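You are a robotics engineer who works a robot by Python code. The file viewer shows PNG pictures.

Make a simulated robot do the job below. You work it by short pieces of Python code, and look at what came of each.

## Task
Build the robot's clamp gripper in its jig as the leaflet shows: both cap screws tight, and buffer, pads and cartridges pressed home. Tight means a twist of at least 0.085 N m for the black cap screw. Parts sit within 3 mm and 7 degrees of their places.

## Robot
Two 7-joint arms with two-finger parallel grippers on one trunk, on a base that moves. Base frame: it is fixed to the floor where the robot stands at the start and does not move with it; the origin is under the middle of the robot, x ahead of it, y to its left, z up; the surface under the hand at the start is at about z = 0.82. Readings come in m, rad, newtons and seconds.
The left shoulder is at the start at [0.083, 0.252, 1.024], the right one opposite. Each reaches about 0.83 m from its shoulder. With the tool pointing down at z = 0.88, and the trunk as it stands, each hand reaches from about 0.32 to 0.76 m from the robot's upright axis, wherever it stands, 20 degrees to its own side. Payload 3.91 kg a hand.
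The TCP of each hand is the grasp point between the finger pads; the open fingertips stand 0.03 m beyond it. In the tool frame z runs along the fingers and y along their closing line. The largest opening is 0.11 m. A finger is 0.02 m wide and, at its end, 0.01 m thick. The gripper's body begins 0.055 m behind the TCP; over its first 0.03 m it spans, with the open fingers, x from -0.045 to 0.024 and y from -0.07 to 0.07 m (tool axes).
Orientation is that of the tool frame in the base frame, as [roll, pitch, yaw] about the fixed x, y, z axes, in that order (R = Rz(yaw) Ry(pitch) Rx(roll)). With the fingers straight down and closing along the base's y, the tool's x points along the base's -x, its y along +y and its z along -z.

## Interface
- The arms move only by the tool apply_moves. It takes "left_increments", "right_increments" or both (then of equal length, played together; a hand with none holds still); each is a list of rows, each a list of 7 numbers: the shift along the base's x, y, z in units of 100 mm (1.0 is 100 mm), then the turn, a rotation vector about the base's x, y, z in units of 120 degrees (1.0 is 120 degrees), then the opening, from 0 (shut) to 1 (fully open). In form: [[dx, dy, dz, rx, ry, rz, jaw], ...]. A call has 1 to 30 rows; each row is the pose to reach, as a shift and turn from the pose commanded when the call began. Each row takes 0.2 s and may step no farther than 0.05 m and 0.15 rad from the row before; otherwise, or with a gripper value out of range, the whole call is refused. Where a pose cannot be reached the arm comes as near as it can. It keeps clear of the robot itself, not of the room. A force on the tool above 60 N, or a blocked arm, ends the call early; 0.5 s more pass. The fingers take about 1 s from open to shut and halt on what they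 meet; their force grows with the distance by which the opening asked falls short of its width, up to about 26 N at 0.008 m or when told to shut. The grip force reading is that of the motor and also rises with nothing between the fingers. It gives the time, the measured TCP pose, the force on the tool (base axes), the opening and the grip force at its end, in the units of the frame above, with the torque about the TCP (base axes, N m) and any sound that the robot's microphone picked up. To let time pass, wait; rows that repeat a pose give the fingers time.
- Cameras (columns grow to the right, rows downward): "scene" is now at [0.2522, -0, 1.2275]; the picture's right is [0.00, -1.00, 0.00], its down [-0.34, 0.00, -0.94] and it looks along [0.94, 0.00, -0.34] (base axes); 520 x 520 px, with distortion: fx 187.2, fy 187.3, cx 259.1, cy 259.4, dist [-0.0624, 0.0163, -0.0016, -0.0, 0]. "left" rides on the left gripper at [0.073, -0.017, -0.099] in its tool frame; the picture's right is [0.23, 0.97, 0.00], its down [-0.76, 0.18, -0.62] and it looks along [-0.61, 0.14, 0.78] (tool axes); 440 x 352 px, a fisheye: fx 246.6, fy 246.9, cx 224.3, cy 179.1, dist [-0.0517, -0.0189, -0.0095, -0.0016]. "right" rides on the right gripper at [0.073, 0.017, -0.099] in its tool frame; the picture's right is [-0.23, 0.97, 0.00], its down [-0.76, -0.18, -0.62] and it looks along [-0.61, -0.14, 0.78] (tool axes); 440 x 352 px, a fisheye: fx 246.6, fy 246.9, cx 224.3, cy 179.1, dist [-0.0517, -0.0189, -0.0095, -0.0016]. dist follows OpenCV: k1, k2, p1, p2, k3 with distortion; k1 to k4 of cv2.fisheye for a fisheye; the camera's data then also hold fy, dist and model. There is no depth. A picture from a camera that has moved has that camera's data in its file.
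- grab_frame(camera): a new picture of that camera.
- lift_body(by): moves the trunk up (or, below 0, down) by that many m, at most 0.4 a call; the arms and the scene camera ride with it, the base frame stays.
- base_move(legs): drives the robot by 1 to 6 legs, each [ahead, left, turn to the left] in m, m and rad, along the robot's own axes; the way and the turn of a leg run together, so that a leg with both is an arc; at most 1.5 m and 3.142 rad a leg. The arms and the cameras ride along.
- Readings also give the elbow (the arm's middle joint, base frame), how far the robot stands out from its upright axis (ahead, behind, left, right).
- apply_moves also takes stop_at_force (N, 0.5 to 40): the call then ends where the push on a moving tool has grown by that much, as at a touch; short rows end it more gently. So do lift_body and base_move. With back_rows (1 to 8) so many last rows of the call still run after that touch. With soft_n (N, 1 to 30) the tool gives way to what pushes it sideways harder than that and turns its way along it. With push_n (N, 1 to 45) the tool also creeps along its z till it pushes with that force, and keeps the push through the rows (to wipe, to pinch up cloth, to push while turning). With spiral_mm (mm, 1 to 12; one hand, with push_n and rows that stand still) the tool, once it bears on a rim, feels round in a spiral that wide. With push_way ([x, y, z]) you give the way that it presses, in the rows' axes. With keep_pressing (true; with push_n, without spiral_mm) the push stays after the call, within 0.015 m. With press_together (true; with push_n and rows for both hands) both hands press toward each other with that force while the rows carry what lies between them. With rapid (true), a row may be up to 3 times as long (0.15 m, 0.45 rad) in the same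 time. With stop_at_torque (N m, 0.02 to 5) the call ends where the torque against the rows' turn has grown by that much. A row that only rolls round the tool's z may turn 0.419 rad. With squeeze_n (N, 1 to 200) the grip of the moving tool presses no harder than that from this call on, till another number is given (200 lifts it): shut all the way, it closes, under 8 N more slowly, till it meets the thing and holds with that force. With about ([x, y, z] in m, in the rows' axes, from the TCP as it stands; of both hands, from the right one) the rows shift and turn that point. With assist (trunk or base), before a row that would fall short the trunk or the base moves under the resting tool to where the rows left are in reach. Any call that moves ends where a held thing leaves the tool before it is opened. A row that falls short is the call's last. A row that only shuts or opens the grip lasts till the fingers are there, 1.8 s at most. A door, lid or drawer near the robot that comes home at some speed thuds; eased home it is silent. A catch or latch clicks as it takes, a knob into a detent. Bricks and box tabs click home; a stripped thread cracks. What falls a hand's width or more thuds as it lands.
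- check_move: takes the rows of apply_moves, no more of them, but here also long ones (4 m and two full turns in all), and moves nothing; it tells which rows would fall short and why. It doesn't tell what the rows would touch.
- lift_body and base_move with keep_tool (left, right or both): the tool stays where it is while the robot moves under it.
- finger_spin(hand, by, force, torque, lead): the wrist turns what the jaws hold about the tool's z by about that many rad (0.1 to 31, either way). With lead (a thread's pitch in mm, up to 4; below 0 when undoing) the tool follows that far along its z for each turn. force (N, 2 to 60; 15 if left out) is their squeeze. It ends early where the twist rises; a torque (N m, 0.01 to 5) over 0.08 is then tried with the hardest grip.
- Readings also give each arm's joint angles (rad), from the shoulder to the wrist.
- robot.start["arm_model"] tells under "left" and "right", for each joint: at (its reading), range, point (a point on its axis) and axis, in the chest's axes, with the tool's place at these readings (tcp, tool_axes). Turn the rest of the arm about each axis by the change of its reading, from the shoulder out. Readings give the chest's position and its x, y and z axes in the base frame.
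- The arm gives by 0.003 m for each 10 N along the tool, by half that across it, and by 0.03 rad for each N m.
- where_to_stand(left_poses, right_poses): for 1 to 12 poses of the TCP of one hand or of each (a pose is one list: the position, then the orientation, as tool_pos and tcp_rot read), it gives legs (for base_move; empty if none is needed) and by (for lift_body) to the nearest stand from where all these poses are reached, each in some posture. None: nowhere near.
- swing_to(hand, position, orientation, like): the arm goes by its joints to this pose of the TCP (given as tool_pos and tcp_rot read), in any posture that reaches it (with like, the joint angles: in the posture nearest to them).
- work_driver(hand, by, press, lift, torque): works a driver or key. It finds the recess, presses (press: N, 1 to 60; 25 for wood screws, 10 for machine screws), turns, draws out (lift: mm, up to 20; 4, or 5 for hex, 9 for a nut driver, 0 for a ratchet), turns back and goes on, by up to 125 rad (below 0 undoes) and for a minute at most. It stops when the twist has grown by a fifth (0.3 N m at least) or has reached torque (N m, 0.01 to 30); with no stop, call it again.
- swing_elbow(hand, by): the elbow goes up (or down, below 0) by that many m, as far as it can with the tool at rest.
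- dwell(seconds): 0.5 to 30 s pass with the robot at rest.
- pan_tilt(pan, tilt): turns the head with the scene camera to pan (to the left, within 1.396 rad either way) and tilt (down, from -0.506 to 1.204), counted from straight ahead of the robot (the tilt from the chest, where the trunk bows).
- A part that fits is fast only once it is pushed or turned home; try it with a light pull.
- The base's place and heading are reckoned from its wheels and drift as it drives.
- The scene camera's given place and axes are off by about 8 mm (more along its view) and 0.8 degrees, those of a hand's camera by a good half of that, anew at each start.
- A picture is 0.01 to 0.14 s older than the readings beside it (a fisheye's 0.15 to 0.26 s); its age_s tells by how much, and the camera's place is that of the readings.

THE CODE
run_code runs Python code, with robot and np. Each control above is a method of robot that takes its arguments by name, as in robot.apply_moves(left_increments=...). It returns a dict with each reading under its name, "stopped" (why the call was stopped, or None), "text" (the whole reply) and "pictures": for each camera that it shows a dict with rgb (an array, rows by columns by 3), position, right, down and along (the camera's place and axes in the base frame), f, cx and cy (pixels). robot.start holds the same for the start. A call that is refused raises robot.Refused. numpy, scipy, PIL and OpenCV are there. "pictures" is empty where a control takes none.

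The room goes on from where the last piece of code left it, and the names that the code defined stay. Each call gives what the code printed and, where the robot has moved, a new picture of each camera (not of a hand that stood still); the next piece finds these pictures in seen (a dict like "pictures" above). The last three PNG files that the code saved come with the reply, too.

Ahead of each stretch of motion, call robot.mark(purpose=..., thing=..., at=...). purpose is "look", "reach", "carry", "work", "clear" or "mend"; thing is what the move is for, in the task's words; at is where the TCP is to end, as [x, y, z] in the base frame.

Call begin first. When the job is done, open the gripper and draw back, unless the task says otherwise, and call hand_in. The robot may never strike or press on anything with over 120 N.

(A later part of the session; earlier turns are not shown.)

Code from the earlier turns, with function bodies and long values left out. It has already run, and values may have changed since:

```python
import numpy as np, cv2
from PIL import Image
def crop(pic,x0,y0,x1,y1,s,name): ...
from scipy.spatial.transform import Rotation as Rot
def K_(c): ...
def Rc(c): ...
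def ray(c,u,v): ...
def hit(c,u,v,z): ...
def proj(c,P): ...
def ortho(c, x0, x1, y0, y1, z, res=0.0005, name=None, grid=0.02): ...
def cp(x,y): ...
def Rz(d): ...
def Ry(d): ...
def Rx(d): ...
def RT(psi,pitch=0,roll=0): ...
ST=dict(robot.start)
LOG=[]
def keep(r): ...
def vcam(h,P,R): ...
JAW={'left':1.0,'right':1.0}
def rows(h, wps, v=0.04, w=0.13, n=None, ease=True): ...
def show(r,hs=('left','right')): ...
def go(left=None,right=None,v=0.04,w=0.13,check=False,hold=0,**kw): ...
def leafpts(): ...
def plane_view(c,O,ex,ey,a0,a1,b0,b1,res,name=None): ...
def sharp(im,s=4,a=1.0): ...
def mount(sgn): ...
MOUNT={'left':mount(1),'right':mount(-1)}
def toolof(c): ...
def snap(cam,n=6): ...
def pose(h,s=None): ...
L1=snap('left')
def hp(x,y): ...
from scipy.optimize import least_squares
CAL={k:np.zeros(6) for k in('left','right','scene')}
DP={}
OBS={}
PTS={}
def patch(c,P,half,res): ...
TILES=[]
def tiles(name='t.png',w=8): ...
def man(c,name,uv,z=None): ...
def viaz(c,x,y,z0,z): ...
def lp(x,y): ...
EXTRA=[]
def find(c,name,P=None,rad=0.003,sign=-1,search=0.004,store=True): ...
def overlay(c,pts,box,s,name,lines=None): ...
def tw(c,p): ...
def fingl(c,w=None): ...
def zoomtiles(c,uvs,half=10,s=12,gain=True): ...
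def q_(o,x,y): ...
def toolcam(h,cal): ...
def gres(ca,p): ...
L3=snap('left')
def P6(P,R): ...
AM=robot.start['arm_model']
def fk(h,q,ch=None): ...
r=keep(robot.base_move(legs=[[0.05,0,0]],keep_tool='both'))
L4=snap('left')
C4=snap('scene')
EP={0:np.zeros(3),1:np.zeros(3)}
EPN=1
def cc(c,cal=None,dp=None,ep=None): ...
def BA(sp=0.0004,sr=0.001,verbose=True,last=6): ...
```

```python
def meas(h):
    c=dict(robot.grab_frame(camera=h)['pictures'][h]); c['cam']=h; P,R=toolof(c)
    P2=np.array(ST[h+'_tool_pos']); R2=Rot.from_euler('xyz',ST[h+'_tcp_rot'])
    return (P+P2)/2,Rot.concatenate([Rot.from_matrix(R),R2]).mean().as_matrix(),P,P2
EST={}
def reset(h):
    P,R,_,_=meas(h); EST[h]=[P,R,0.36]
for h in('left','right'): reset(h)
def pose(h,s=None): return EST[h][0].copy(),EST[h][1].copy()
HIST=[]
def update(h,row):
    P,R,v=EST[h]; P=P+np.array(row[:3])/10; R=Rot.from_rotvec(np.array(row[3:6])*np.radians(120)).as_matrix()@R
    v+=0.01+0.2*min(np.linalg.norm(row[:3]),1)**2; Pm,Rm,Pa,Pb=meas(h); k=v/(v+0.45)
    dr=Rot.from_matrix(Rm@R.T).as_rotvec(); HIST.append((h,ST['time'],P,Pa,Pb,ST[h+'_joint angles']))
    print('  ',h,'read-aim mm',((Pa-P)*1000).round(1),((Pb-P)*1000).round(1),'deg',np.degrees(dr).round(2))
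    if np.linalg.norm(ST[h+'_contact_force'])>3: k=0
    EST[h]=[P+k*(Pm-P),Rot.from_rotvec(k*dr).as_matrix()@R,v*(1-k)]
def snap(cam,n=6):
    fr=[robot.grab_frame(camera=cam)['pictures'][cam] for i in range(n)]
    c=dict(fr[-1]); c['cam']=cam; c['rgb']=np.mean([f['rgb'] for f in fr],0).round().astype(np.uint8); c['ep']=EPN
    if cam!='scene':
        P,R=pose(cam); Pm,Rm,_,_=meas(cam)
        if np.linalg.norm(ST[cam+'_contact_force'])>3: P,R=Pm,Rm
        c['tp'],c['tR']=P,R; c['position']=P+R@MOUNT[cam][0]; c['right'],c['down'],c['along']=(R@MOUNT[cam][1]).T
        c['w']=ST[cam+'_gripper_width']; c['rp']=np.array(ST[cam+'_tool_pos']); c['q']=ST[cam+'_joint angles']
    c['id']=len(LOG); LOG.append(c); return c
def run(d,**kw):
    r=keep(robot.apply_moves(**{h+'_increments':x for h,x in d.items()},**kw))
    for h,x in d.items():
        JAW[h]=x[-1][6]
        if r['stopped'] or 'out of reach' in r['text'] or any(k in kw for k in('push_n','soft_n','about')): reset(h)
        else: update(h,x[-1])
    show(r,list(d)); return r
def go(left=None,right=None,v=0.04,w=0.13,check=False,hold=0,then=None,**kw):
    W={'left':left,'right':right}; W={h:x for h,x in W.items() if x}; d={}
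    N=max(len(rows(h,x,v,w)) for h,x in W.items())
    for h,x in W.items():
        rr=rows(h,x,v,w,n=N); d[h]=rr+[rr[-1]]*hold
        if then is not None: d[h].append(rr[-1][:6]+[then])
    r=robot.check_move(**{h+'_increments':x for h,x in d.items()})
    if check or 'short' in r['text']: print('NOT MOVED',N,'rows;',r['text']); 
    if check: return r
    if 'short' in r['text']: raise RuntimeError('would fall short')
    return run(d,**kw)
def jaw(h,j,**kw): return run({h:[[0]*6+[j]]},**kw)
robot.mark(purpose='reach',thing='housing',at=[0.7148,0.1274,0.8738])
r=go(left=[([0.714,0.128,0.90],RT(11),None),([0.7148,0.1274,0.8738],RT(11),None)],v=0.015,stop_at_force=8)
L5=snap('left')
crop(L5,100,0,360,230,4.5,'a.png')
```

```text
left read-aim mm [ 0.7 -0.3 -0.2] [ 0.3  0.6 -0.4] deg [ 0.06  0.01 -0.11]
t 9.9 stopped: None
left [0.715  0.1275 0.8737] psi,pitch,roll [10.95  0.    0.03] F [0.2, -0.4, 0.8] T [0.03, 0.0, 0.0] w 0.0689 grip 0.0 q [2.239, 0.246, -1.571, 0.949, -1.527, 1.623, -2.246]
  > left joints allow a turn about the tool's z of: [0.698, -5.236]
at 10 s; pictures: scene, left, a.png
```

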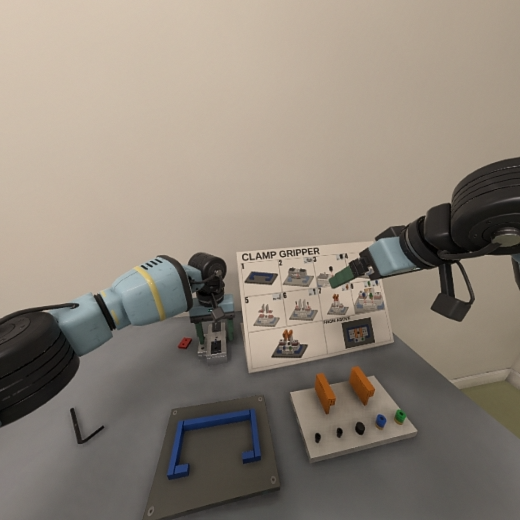

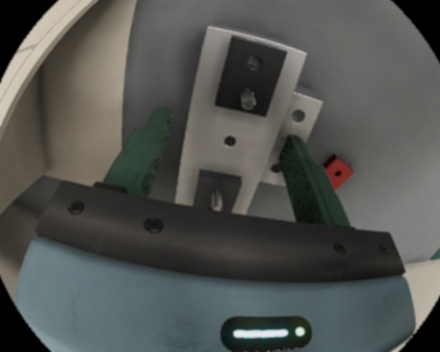

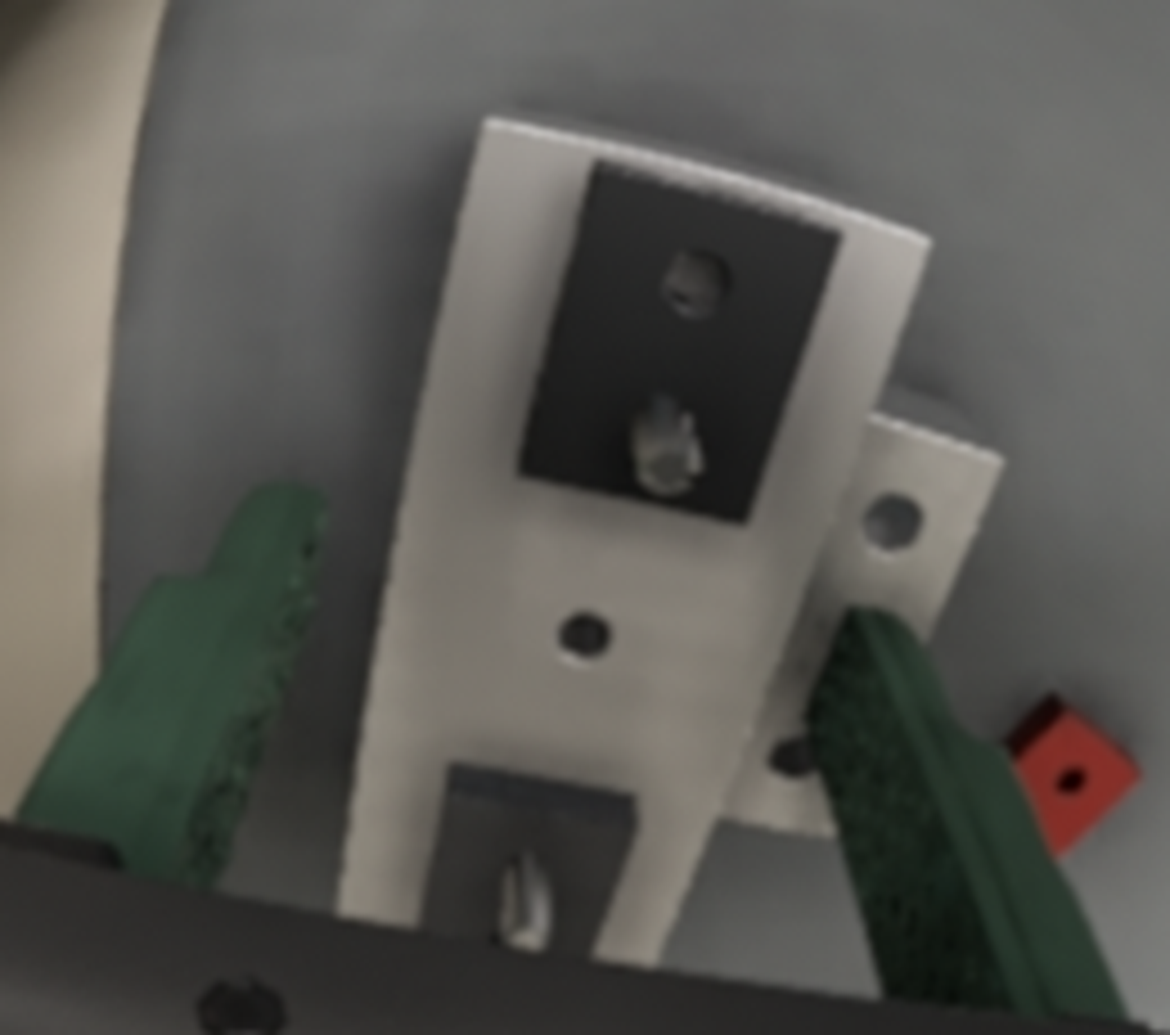

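```python
def q2(o,s,x,y): return (o[0]+(x+.5)/s-.5,o[1]+(y+.5)/s-.5)
for n,q in dict(hC=(584,639),hS1=(698,284),hP1=(893,522),sB2=(1071,780)).items(): man(L5,n,q2((100,0),4.5,*q))
r=jaw('left',0.0)
L6=snap('left')
BA(sp=0.0006,sr=0.0015,verbose=('h','j','s'),last=3)
def jig():
    O=np.mean([PTS[n] for n in('jFL','jFR','jBL','jBR')],0); u=PTS['jFL']+PTS['jBL']-PTS['jFR']-PTS['jBR']; return O,np.degrees(np.arctan2(-u[0],u[1]))
JO,JT=jig(); print(JO,JT)
def local(c,O,th,z,hw,hu,res,name=None,grid=0.01,gain=1.0,marks=None):
    # ortho view in a turned frame about O: up = heading th, left = +u ; labels in mm
    d=dict(cc(c)); Q=Rz(-th); d['position']=Q@(d['position']-[O[0],O[1],0])
    for k in('right','down','along'): d[k]=Q@d[k]
    im=np.ascontiguousarray(np.clip(255*(ortho(d,-hw,hw,-hu,hu,z,res,None,0)/255.)**(1/gain),0,255).astype(np.uint8)); ov=im.copy()
    if grid:
        for x in np.arange(-int(hw/grid),int(hw/grid)+1)*grid:
            r=int(round((hw-x)/res)); cv2.line(ov,(0,r),(im.shape[1],r),(255,255,0),1)
            for o in(im,ov): cv2.putText(o,'%d'%round(x*1000),(2,r-2),0,0.4,(255,255,0),1)
        for y in np.arange(-int(hu/grid),int(hu/grid)+1)*grid:
            r=int(round((hu-y)/res)); cv2.line(ov,(r,0),(r,im.shape[0]),(255,255,0),1)
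            for o in(im,ov): cv2.putText(o,'%d'%round(y*1000),(r+2,12),0,0.4,(255,255,0),1)
        im=cv2.addWeighted(im,0.8,ov,0.2,0)
    for P,rad in marks or []:
        q=Q@(np.array(P)-O); cv2.circle(im,(int(round((hu-q[1])/res)),int(round((hw-q[0])/res))),int(rad/res),(0,255,255),1,cv2.LINE_AA)
    if name: Image.fromarray(im).save(name)
    return im
local(L1,JO,JT,0.839,0.07,0.1,0.00016,'a.png',gain=1.5); local(C4,JO,JT,0.839,0.07,0.1,0.00016,'b.png',gain=1.5)
local(L6,L6['tp'],10.95,PTS['hC'][2],0.07,0.07,0.00014,'c.png');
```

```text
left read-aim mm [ 0.4 -0.4 -0.1] [ 0.1  0.5 -0.4] deg [ 0.02 -0.   -0.05]
t 10.9 stopped: None
left [0.7151 0.1275 0.8736] psi,pitch,roll [10.93  0.    0.04] F [0.0, 0.8, 0.1] T [-0.04, 0.03, -0.03] w 0.0502 grip 25.5 q [2.239, 0.246, -1.571, 0.949, -1.527, 1.621, -2.246]
  > left_mean force: [-0.01, -0.1, -0.23]
  > right_mean force: [0.27, -0.25, 0.19]
  > left joints allow a turn about the tool's z of: [0.698, -5.236]
left [-3.3  3.6  5.  -4.8  5.2 -0.5  0.4 -0.9 -0.7] +- [0.3 0.9 1.4 3.5 3.2 1.3 2.1 2.5 2.6]
right [-1.9 -0.5  0.3 -0.9  0.5  4.1 -0.1  0.3  0.4] +- [0.3 0.9 1.4 3.6 3.  1.3 1.9 2.4 2.4]
scene [-0.3 -4.2  0.2  2.  -6.6 11.   0.3  0.9  0.7] +- [2.4 2.3 2.2 5.1 4.4 4.5 2.6 2.2 2.7]
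{0: array([-1. ,  0.1,  3.5]), 1: array([0., 0., 0.])}
jFL [0.4126 0.1551 0.8265] [1.  0.9 1.8]
jFR [ 0.441  -0.0148  0.8265] [1.1 1.  1.8]
jBL [0.5337 0.1752 0.8265] [1.  0.7 1.8]
jBR [0.5621 0.0052 0.8265] [1.1 0.8 1.8]
hC [0.7146 0.1275 0.8541] [0.9 0.6 1.6]
hS1 [0.668  0.1184 0.8617] [0.8 0.6 1.5]
hP1 [0.6875 0.1607 0.8407] [0.8 0.7 1.7]
hP2 [0.7267 0.1687 0.8407] [0.9 0.7 1.7]
sB1 [0.7167 0.2273 0.8272] [1.  1.  1.8]
sB2 [0.7284 0.2238 0.8274] [1.7 1.2 1.8]
sA1 [0.3249 0.3993 0.8272] [1.5 1.6 1.8]
sA2 [0.3222 0.4153 0.8272] [1.5 1.7 1.8]
jgT [0.0095 0.055  0.0296] [0.2 0.6 1.5]
jgS1 [ 0.0227  0.0451 -0.0625] [0.6 0.7 1.3]
jgS2 [ 0.0226  0.0248 -0.0624] [0.6 0.4 1.3]
13 left [-0.1 -0.2 -0.3 -0.7  0.7  0.8] {'hC': 0.13, 'hP1': 0.34, 'hP2': 0.35, 'sB1': 0.54}
14 scene [-0.1 -0.1  0.1 -0.3  0.   1.5] {'jFL': 0.06, 'jFR': 0.13, 'jBL': 0.05, 'jBR': 0.02, 'hC': 0.23, 'hS1': 0.13, 'hP1': 0.21, 'hP2': 0.12, 'sB1': 0.43, 'sB2': 0.6}
15 left [ 0.2  0.2  0.5  0.8 -1.1 -4.3] {'hC': 0.12, 'hS1': 0.05, 'hP1': 0.35, 'sB2': 13.5}
cost 217.0932919443565
[0.4873557  0.08015912 0.82649862] 9.495091742850738
at 11 s; pictures: scene, left, a.png, b.png, c.png
```

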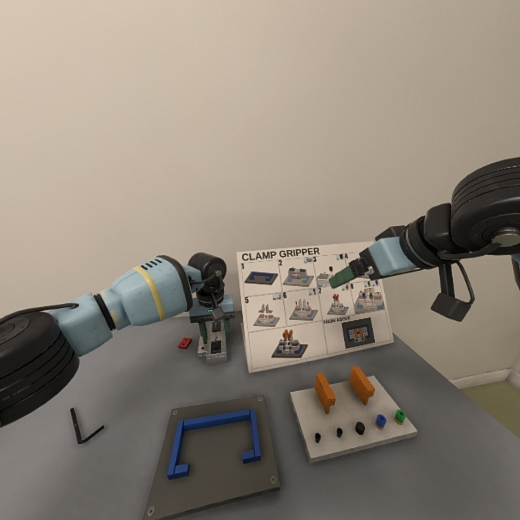

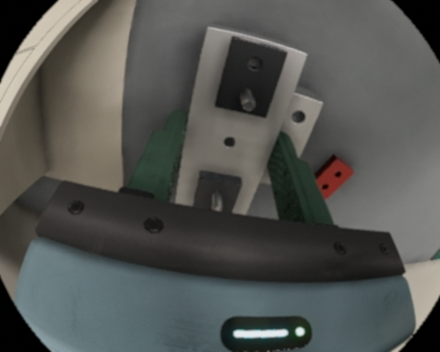

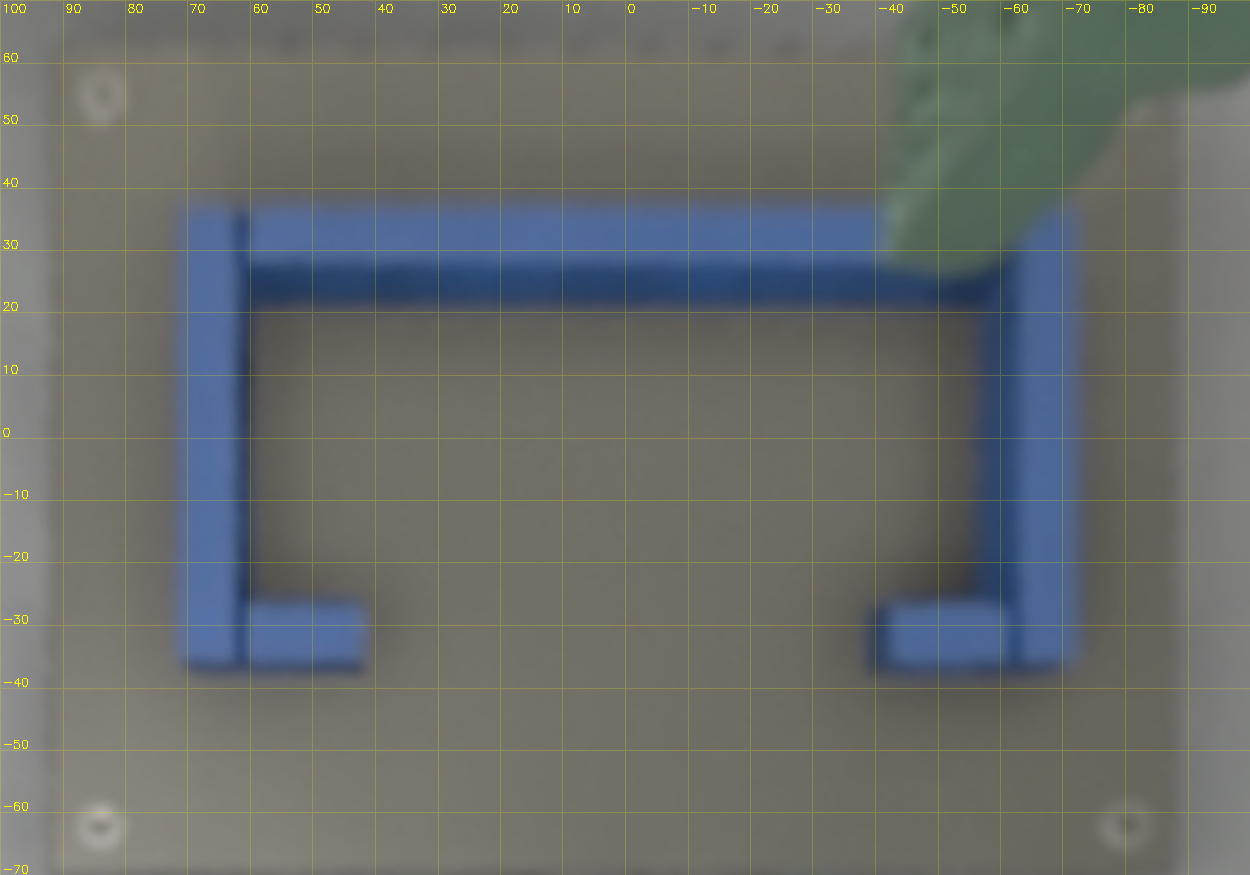

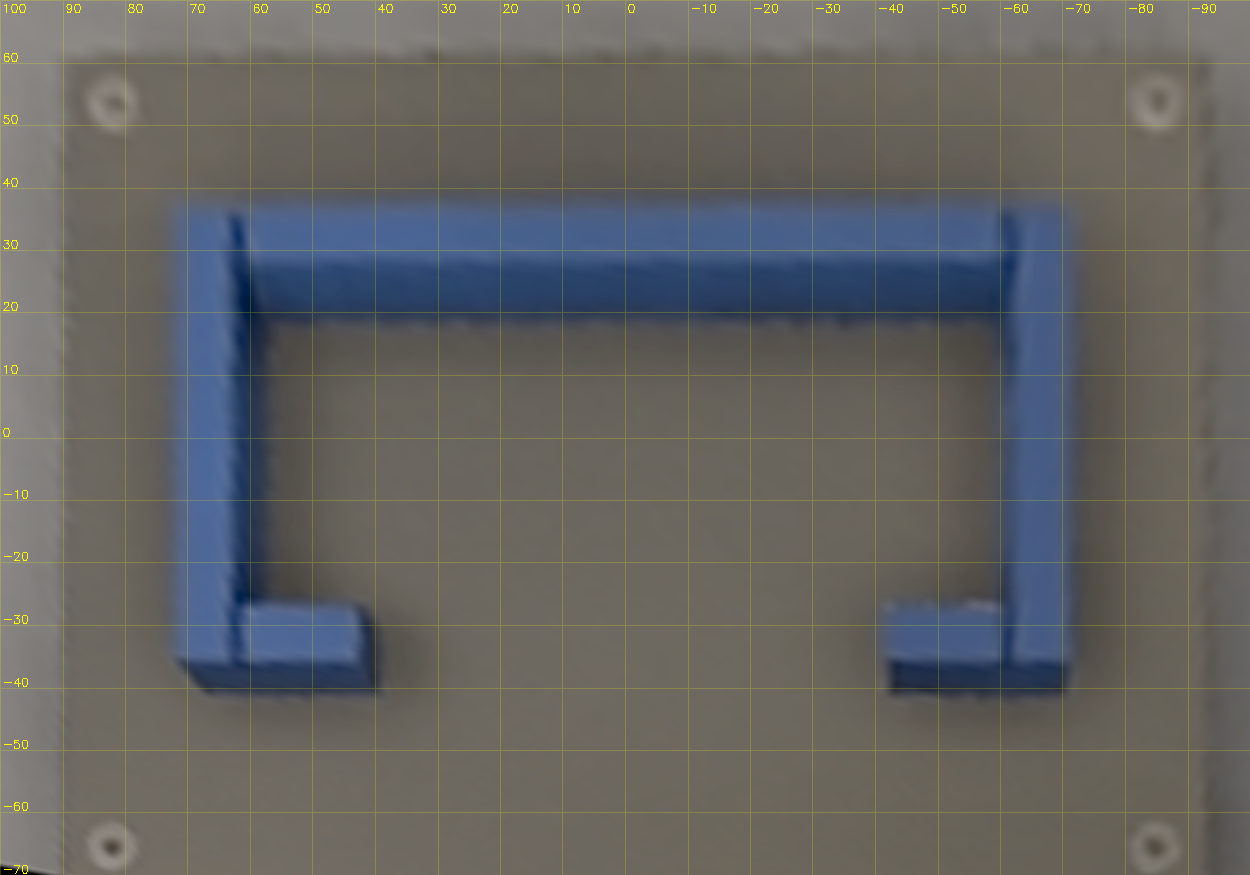

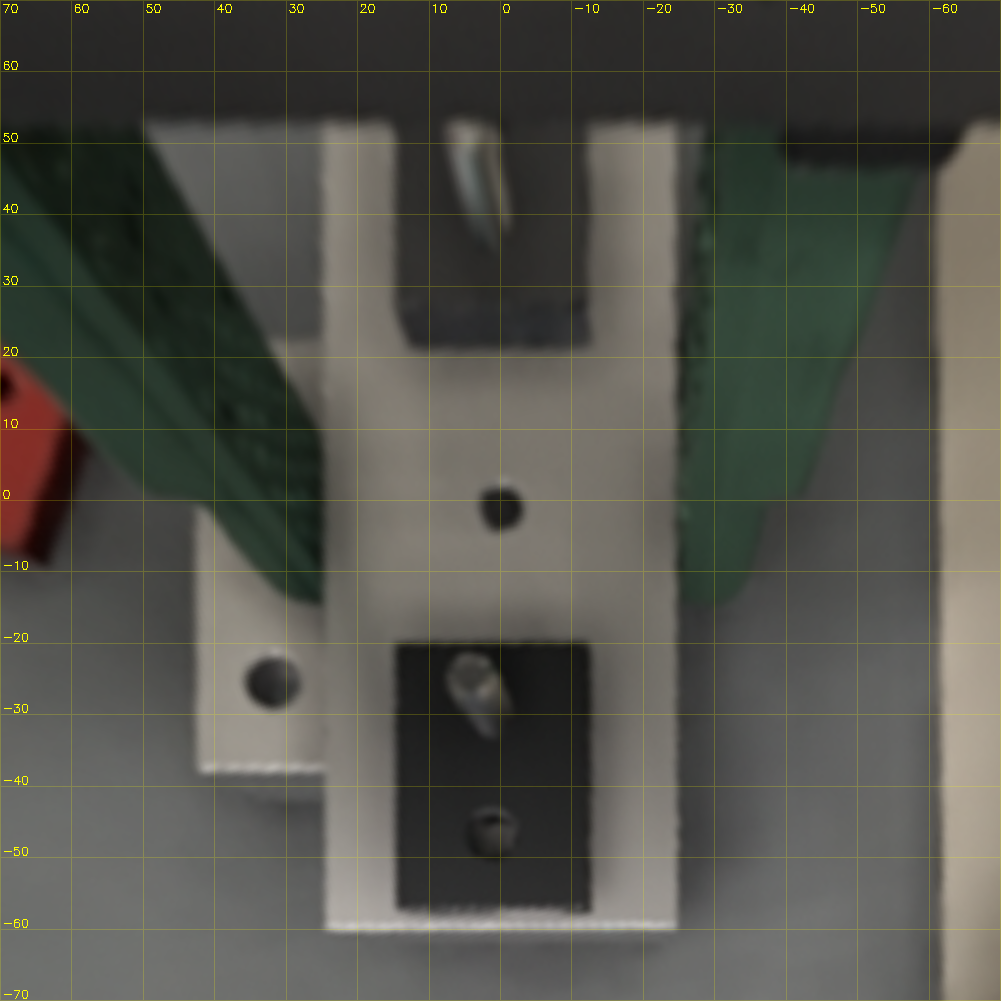

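```python
OBS[(15,'sB1')]=OBS.pop((15,'sB2'))
PTS['sB2']=np.array([0.7336,0.2251,0.8266])
for n in('sB1','sB2'): find(L6,n)
BA(sp=0.0006,sr=0.0015,verbose=('h','j','s'),last=3); JO,JT=jig(); print(JO,JT)
def J(w,u,z): return np.array([JO[0],JO[1],0])+Rz(JT)@[w,u,z]
tg=J(0,0.001,0.905)
robot.mark(purpose='carry',thing='housing',at=J(0,0.001,0.881).tolist())
r=go(left=[([0.708,0.129,0.905],RT(11),None),([0.65,0.135,0.93],RT(30),None),(tg+[0.012,0.003,0.02],RT(JT+87),None),(tg,RT(JT+90),None)],v=0.025,hold=1)
L7=snap('left'); C7=snap('scene')
for n in 'jFL jFR jBL jBR'.split(): print(n,proj(cc(L7),PTS[n]))
local(L7,JO,JT,0.839,0.07,0.1,0.00016,'a.png',gain=1.5); local(C7,JO,JT,0.8541+0.0314,0.07,0.1,0.00016,'b.png',gain=1.5); TILES.clear()
```

```text
left [-3.5  3.6  5.  -4.8  6.6 -0.6  0.8 -0.6 -0.5] +- [0.3 0.9 1.4 3.5 3.2 1.3 2.1 2.5 2.6]
right [-1.8 -0.5  0.3 -1.4  0.5  3.8  0.2  1.   1.2] +- [0.3 0.9 1.4 3.7 3.  1.3 1.9 2.5 2.4]
scene [-0.1 -3.2 -0.3  3.4 -6.7 12.6  0.3  0.5  0.8] +- [2.3 2.2 2.2 5.  4.2 4.3 2.6 2.2 2.7]
{0: array([-1.2,  0.5,  1.2]), 1: array([0., 0., 0.])}
jFL [0.4125 0.1557 0.8259] [1.  0.9 1.8]
jFR [ 0.4406 -0.0144  0.8259] [1.  0.9 1.8]
jBL [0.5338 0.1756 0.8259] [0.9 0.7 1.8]
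jBR [0.562  0.0054 0.8259] [1.1 0.8 1.8]
hC [0.7147 0.1275 0.8538] [0.9 0.6 1.6]
hS1 [0.668  0.1183 0.8614] [0.8 0.5 1.5]
hP1 [0.6873 0.1605 0.841 ] [0.8 0.7 1.7]
hP2 [0.7265 0.1684 0.8409] [0.9 0.7 1.7]
sB1 [0.7176 0.2282 0.8252] [0.9 0.9 1.7]
sB2 [0.7333 0.2256 0.8253] [0.9 0.9 1.7]
sA1 [0.325  0.4016 0.8252] [1.4 1.5 1.7]
sA2 [0.3224 0.4176 0.8252] [1.5 1.6 1.7]
jgT [0.0095 0.055  0.0297] [0.2 0.6 1.5]
jgS1 [ 0.0225  0.0453 -0.0623] [0.6 0.7 1.3]
jgS2 [ 0.0223  0.0249 -0.0622] [0.6 0.4 1.3]
14 scene [-0.2  0.   0.1  0.1  0.1  0.8] {'jFL': 0.05, 'jFR': 0.09, 'jBL': 0.03, 'jBR': 0.03, 'hC': 0.19, 'hS1': 0.14, 'hP1': 0.17, 'hP2': 0.09, 'sB1': 0.15, 'sB2': 0.13}
15 left [ 0.1 -0.   0.8  1.2 -0.5 -0.9] {'hC': 0.21, 'hS1': 0.05, 'hP1': 0.08, 'sB1': 0.37}
16 left [ 0.1  0.1  0.2  0.3 -0.2 -0. ] {'sB1': 0.12, 'sB2': 0.12}
cost 36.35245062214374
[0.48720745 0.08057824 0.82587284] 9.394189888104215
t 14.3 stopped: stopped in row 16 (left hand): the held thing left the tool; the commanded pose is now the measured one
left [0.4909 0.0827 0.9115] psi,pitch,roll [98.56 -0.04 -0.24] F [-0.4, 0.3, -0.3] T [0.01, 0.0, 0.0] w 0.0117 grip 0.1 q [2.377, 0.501, -1.566, 1.979, -1.368, 1.593, 0.059]
  > left joints allow a turn about the tool's z of: [2.967, -2.967]
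  > stopped in row 16 (left hand): the held thing left the tool; the commanded pose is now the measured one
jFL [[271.475492   193.60793525]]
jFR [[335.49574448  27.22039887]]
jBL [[149.77138773 172.72594151]]
jBR [[175.80474672 -14.29830053]]
at 14 s; pictures: scene, left, a.png, b.png
```

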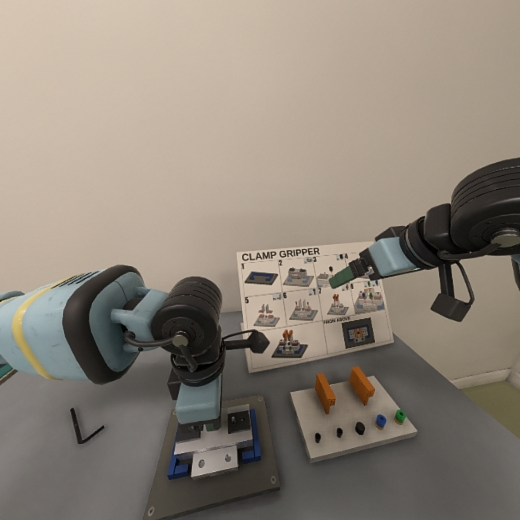

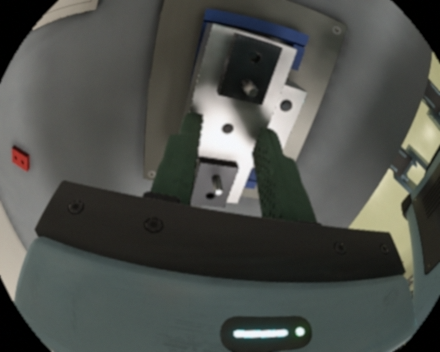

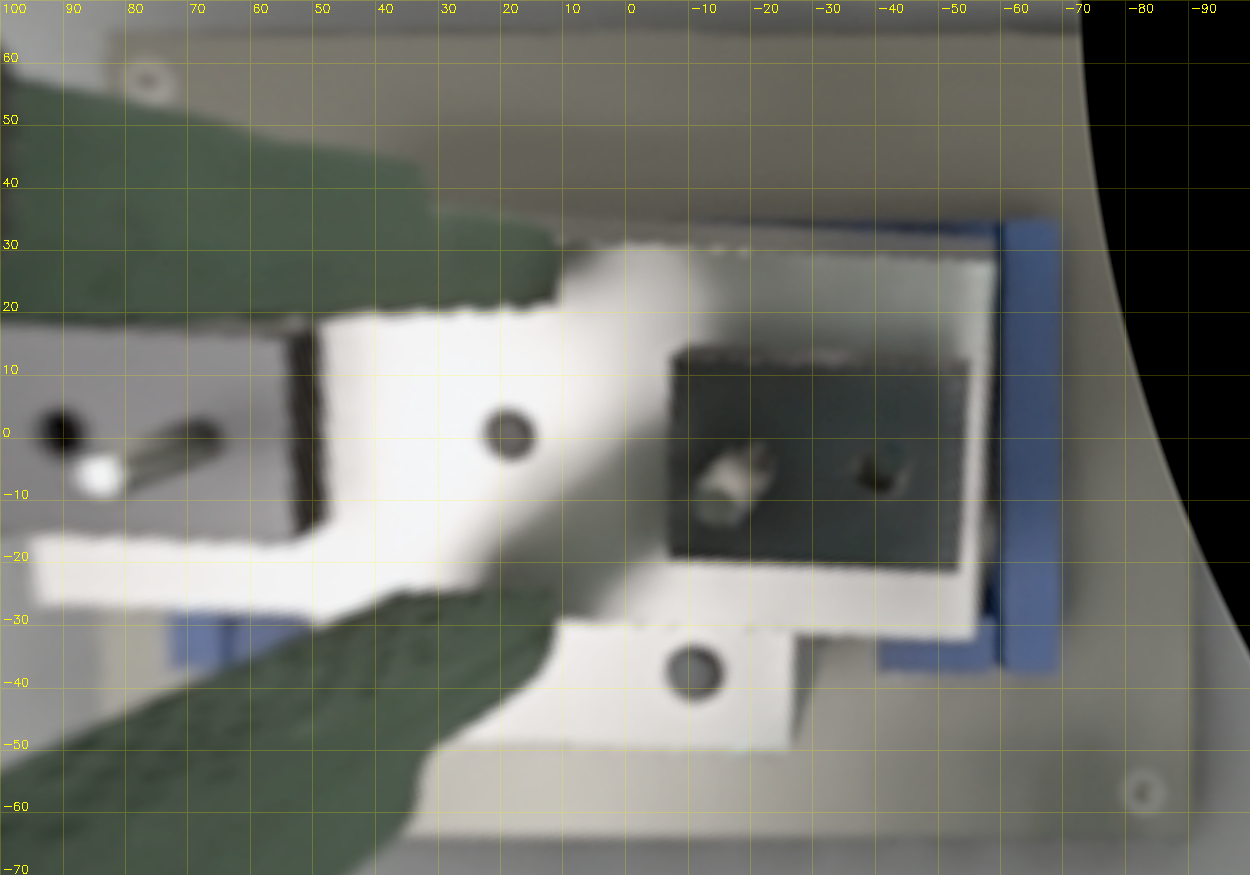

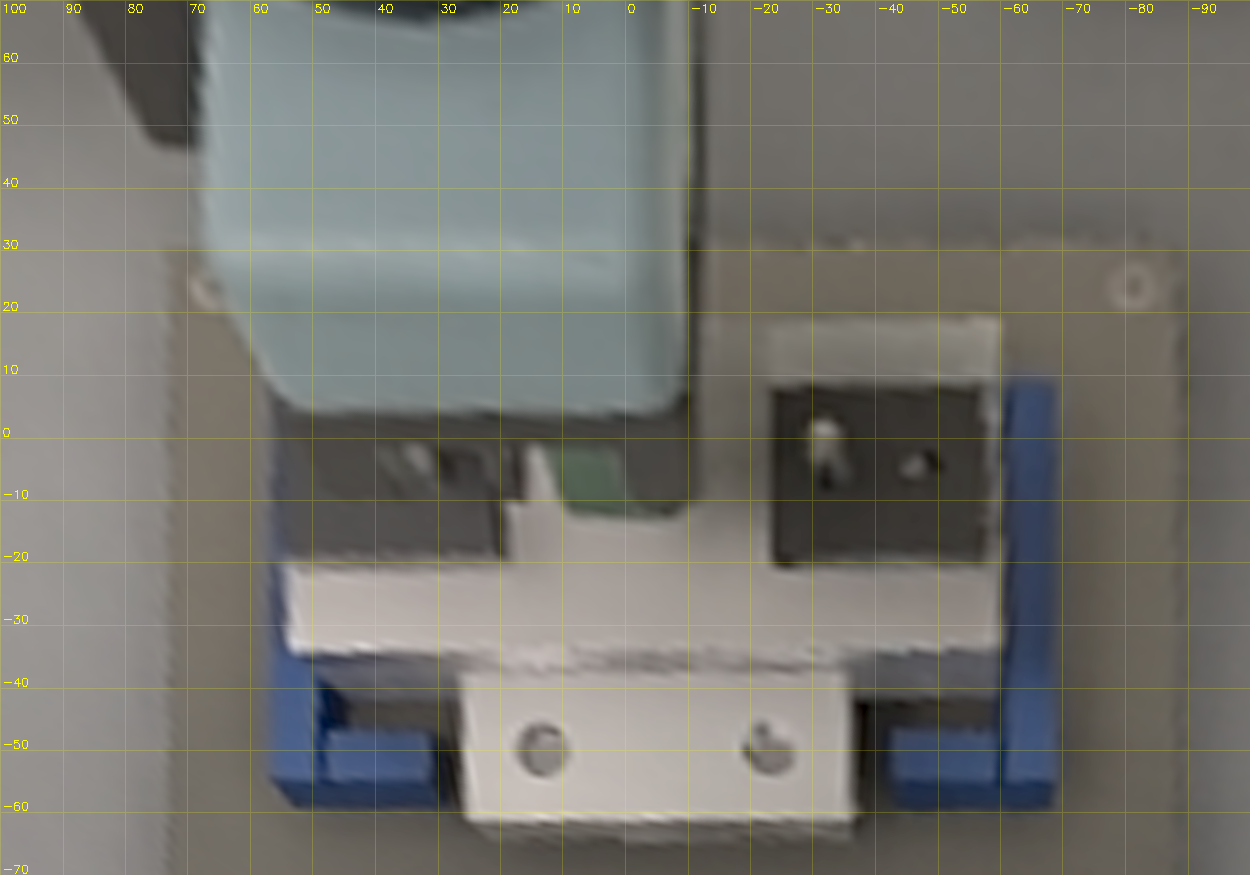

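```python
L7=snap('left'); C7=snap('scene'); print(L7['age_s'])
crop(L7,130,0,360,220,5,'a.png'); crop(C7,155,385,275,495,10,'b.png')
```

```text
0.228
at 14 s; pictures: a.png, b.png
```

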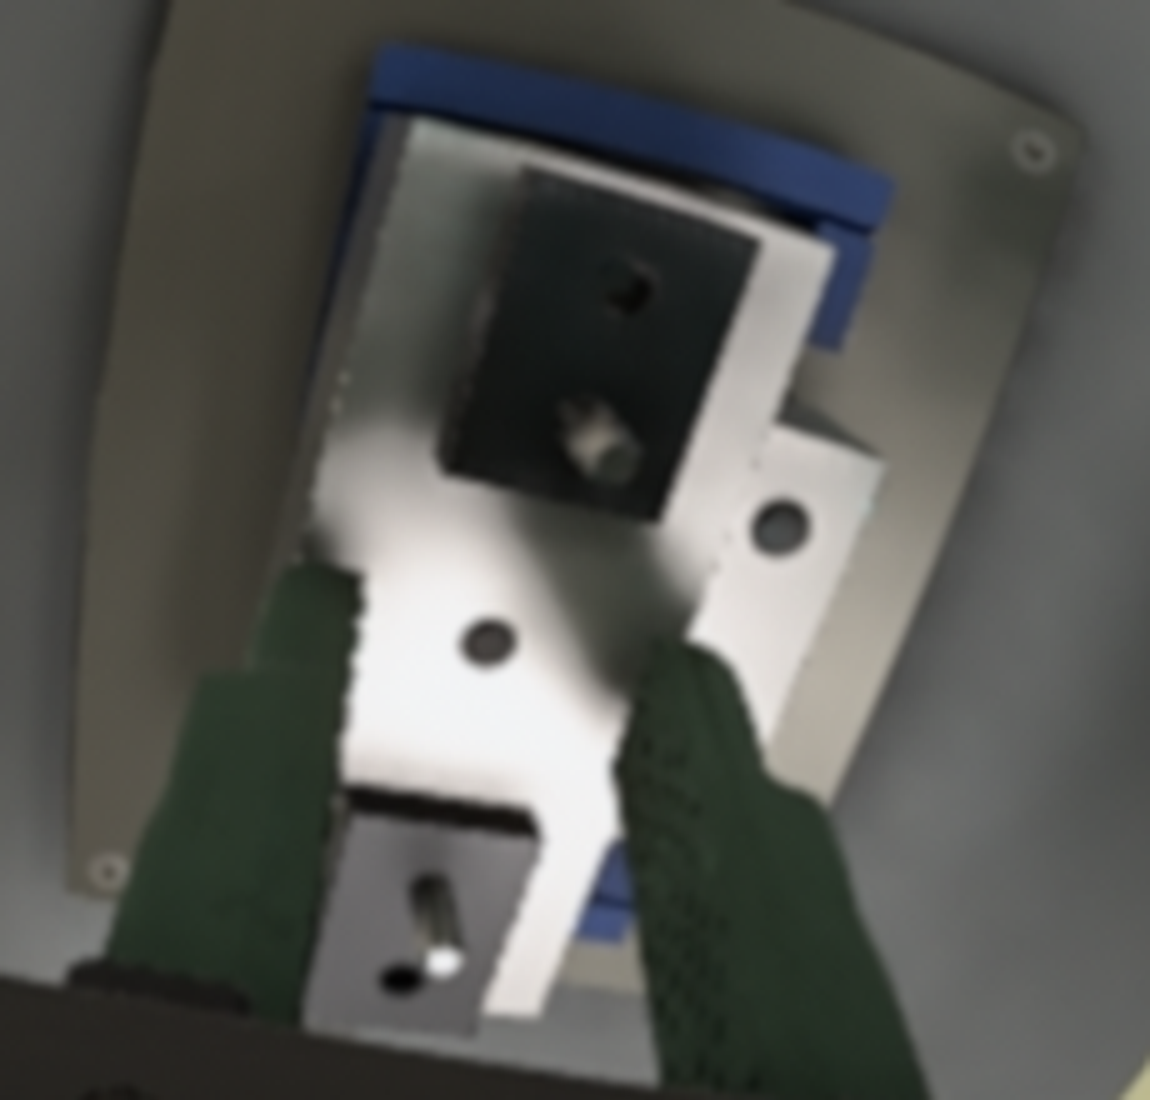

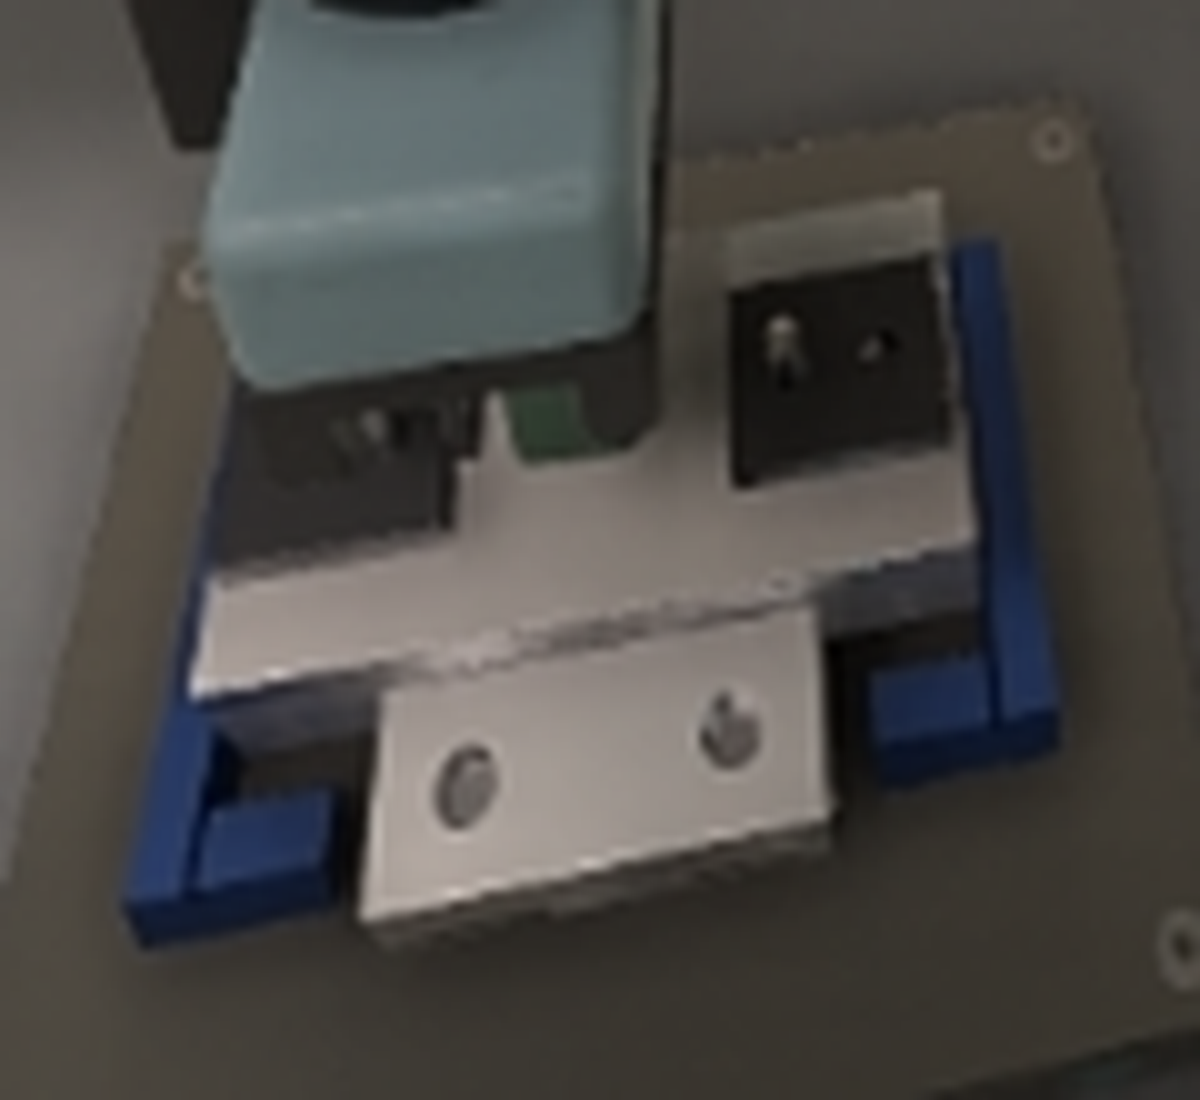

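```python
for n in('jFR','jBL'): print(n,find(L7,n,store=False)-PTS[n])
for n in('jFR','jBR','jFL'): print(n,find(C7,n,store=False)-PTS[n])
TILES.clear()
H=0.036; HC=0.044; HP=0.023
oL=[((0,0,H),(488,642)),((0,-0.0475,HC),(635,285)),((0,0.0475,HC),(401,980)),((-0.0375,-0.02,HP),(780,527)),((0.025,-0.06,H),(412,120)),((-0.025,-0.06,H),(835,250)),((-0.025,0.06,H),(541,1017)),((-0.05,-0.034,HP),(886,460))]
oC=[((-0.0375,-0.02,HP),(730,731)),((-0.0375,0.02,HP),(467,786)),((0.025,-0.06,H),(940,190)),((-0.025,-0.06,H),(977,540)),((-0.025,0.06,H),(190,697)),((-0.05,-0.034,HP),(830,815)),((-0.05,0.034,HP),(361,921)),((0,-0.0475,HC),(880,343))]
def fitH(x):
    R=Rz(JT)@Rot.from_rotvec(x[3:6]).as_matrix(); t=J(*x[:3]); r=[]
    r.append((proj(cc(L7),[R@p+t for p,q in oL])-[q2((130,0),5,*q) for p,q in oL]).ravel())
    r.append((proj(cc(C7),[R@p+t for p,q in oC])-[q2((155,385),10,*q) for p,q in oC]).ravel())
    return np.concatenate(r)
s=least_squares(fitH,[0,0,0.83,0,0,0]); print(s.x[:3].round(4),np.degrees(s.x[3:]).round(1),s.fun.round(1))
Rh=Rot.from_rotvec(s.x[3:]).as_matrix()
for p in [(0.025,0.06,0),(0.025,-0.06,0),(-0.025,0.06,0),(-0.025,-0.06,0),(-0.05,0.034,0),(-0.05,-0.034,0),(0.025,0,H),(-0.025,0,H),(-0.025,0,HP),(-0.05,0,HP)]: print(p,(Rh@p+s.x[:3]).round(4))
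print(Rz(-JT)@(pose('left')[0]-JO))
```

```text
jFR [-0.0017  0.0017  0.    ]
jBL [-0.002   0.0007  0.    ]
jFR [ 0.     -0.0002  0.    ]
jBR [ 0.0002 -0.0003  0.    ]
jFL [ 0.0003 -0.0004  0.    ]
[0.0078 0.0026 0.8352] [ 1.5 -7.5 -1.8] [ 2.5 -0.9 -1.8  1.3  4.2 -3.1  0.6 -1.4  1.3  1.6 -0.2 -0.8  2.6 -2.4  1.2 -1.  -2.4 -2.1 -2.6 -3.6 -0.8  0.6 -2.1 -0.2 -1.7 -5.1 -3.2 -0.7 -3.3 -3.7 -1.1
  0.1]
(0.025, 0.06, 0) [0.0343 0.0618 0.8401]
(0.025, -0.06, 0) [ 0.0308 -0.0581  0.8367]
(-0.025, 0.06, 0) [-0.0152  0.0634  0.8336]
(-0.025, -0.06, 0) [-0.0187 -0.0565  0.8302]
(-0.05, 0.034, 0) [-0.0408  0.0382  0.8296]
(-0.05, -0.034, 0) [-0.0427 -0.0297  0.8277]
(0.025, 0, 0.036) [0.0279 0.0009 0.8741]
(-0.025, 0, 0.036) [-0.0217  0.0026  0.8676]
(-0.025, 0, 0.023) [-0.02    0.0029  0.8547]
(-0.05, 0, 0.023) [-0.0448  0.0037  0.8515]
[0.00399023 0.00146073 0.08560042]
at 14 s; pictures: none, as the robot has not moved
```

```python
for sl in (slice(0,16),slice(16,32)):
    s=least_squares(lambda x:fitH(x)[sl],[0,0,0.83,0,0,0]); print(s.x[:3].round(4),np.degrees(s.x[3:]).round(1),s.fun.round(1))
robot.mark(purpose='mend',thing='housing',at=J(-0.004,0.002,0.912).tolist())
r=go(left=[(J(-0.004,0.002,0.915),RT(JT+89),0.86)],then=0.86)
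L8=snap('left'); C8=snap('scene')
crop(L8,130,0,360,220,5,'a.png'); crop(C8,155,385,275,495,10,'b.png')
```

```text
[0.0103 0.002  0.8394] [ 2.  -8.8 -3. ] [ 0.4  0.4 -1.5  0.8  0.8 -0.2 -0.7 -0.2  0.9 -0.5  0.5 -0.7 -0.7  0.4  0.4  0. ]
[ 0.0045 -0.0024  0.8359] [-2.9 -8.2 -0.6] [ 0.3 -0.6  0.1 -0.4  0.1  0.1 -0.1 -0.3  0.1 -0.  -0.1  0.4 -0.2  0.5 -0.1  0.4]
   left read-aim mm [-1.2 -1.7  2.2] [-0.7 -0.3  0.8] deg [ 0.04 -0.27  0.07]
t 15.3 stopped: None
left [0.4825 0.0814 0.9157] psi,pitch,roll [98.43 -0.   -0.12] F [0.7, 0.0, 0.4] T [0.01, 0.01, 0.0] w 0.0948 grip 0.2 q [2.384, 0.503, -1.555, 2.004, -1.356, 1.599, 0.084]
  > left joints allow a turn about the tool's z of: [2.967, -2.967]
at 15 s; pictures: scene, left, a.png, b.png
```

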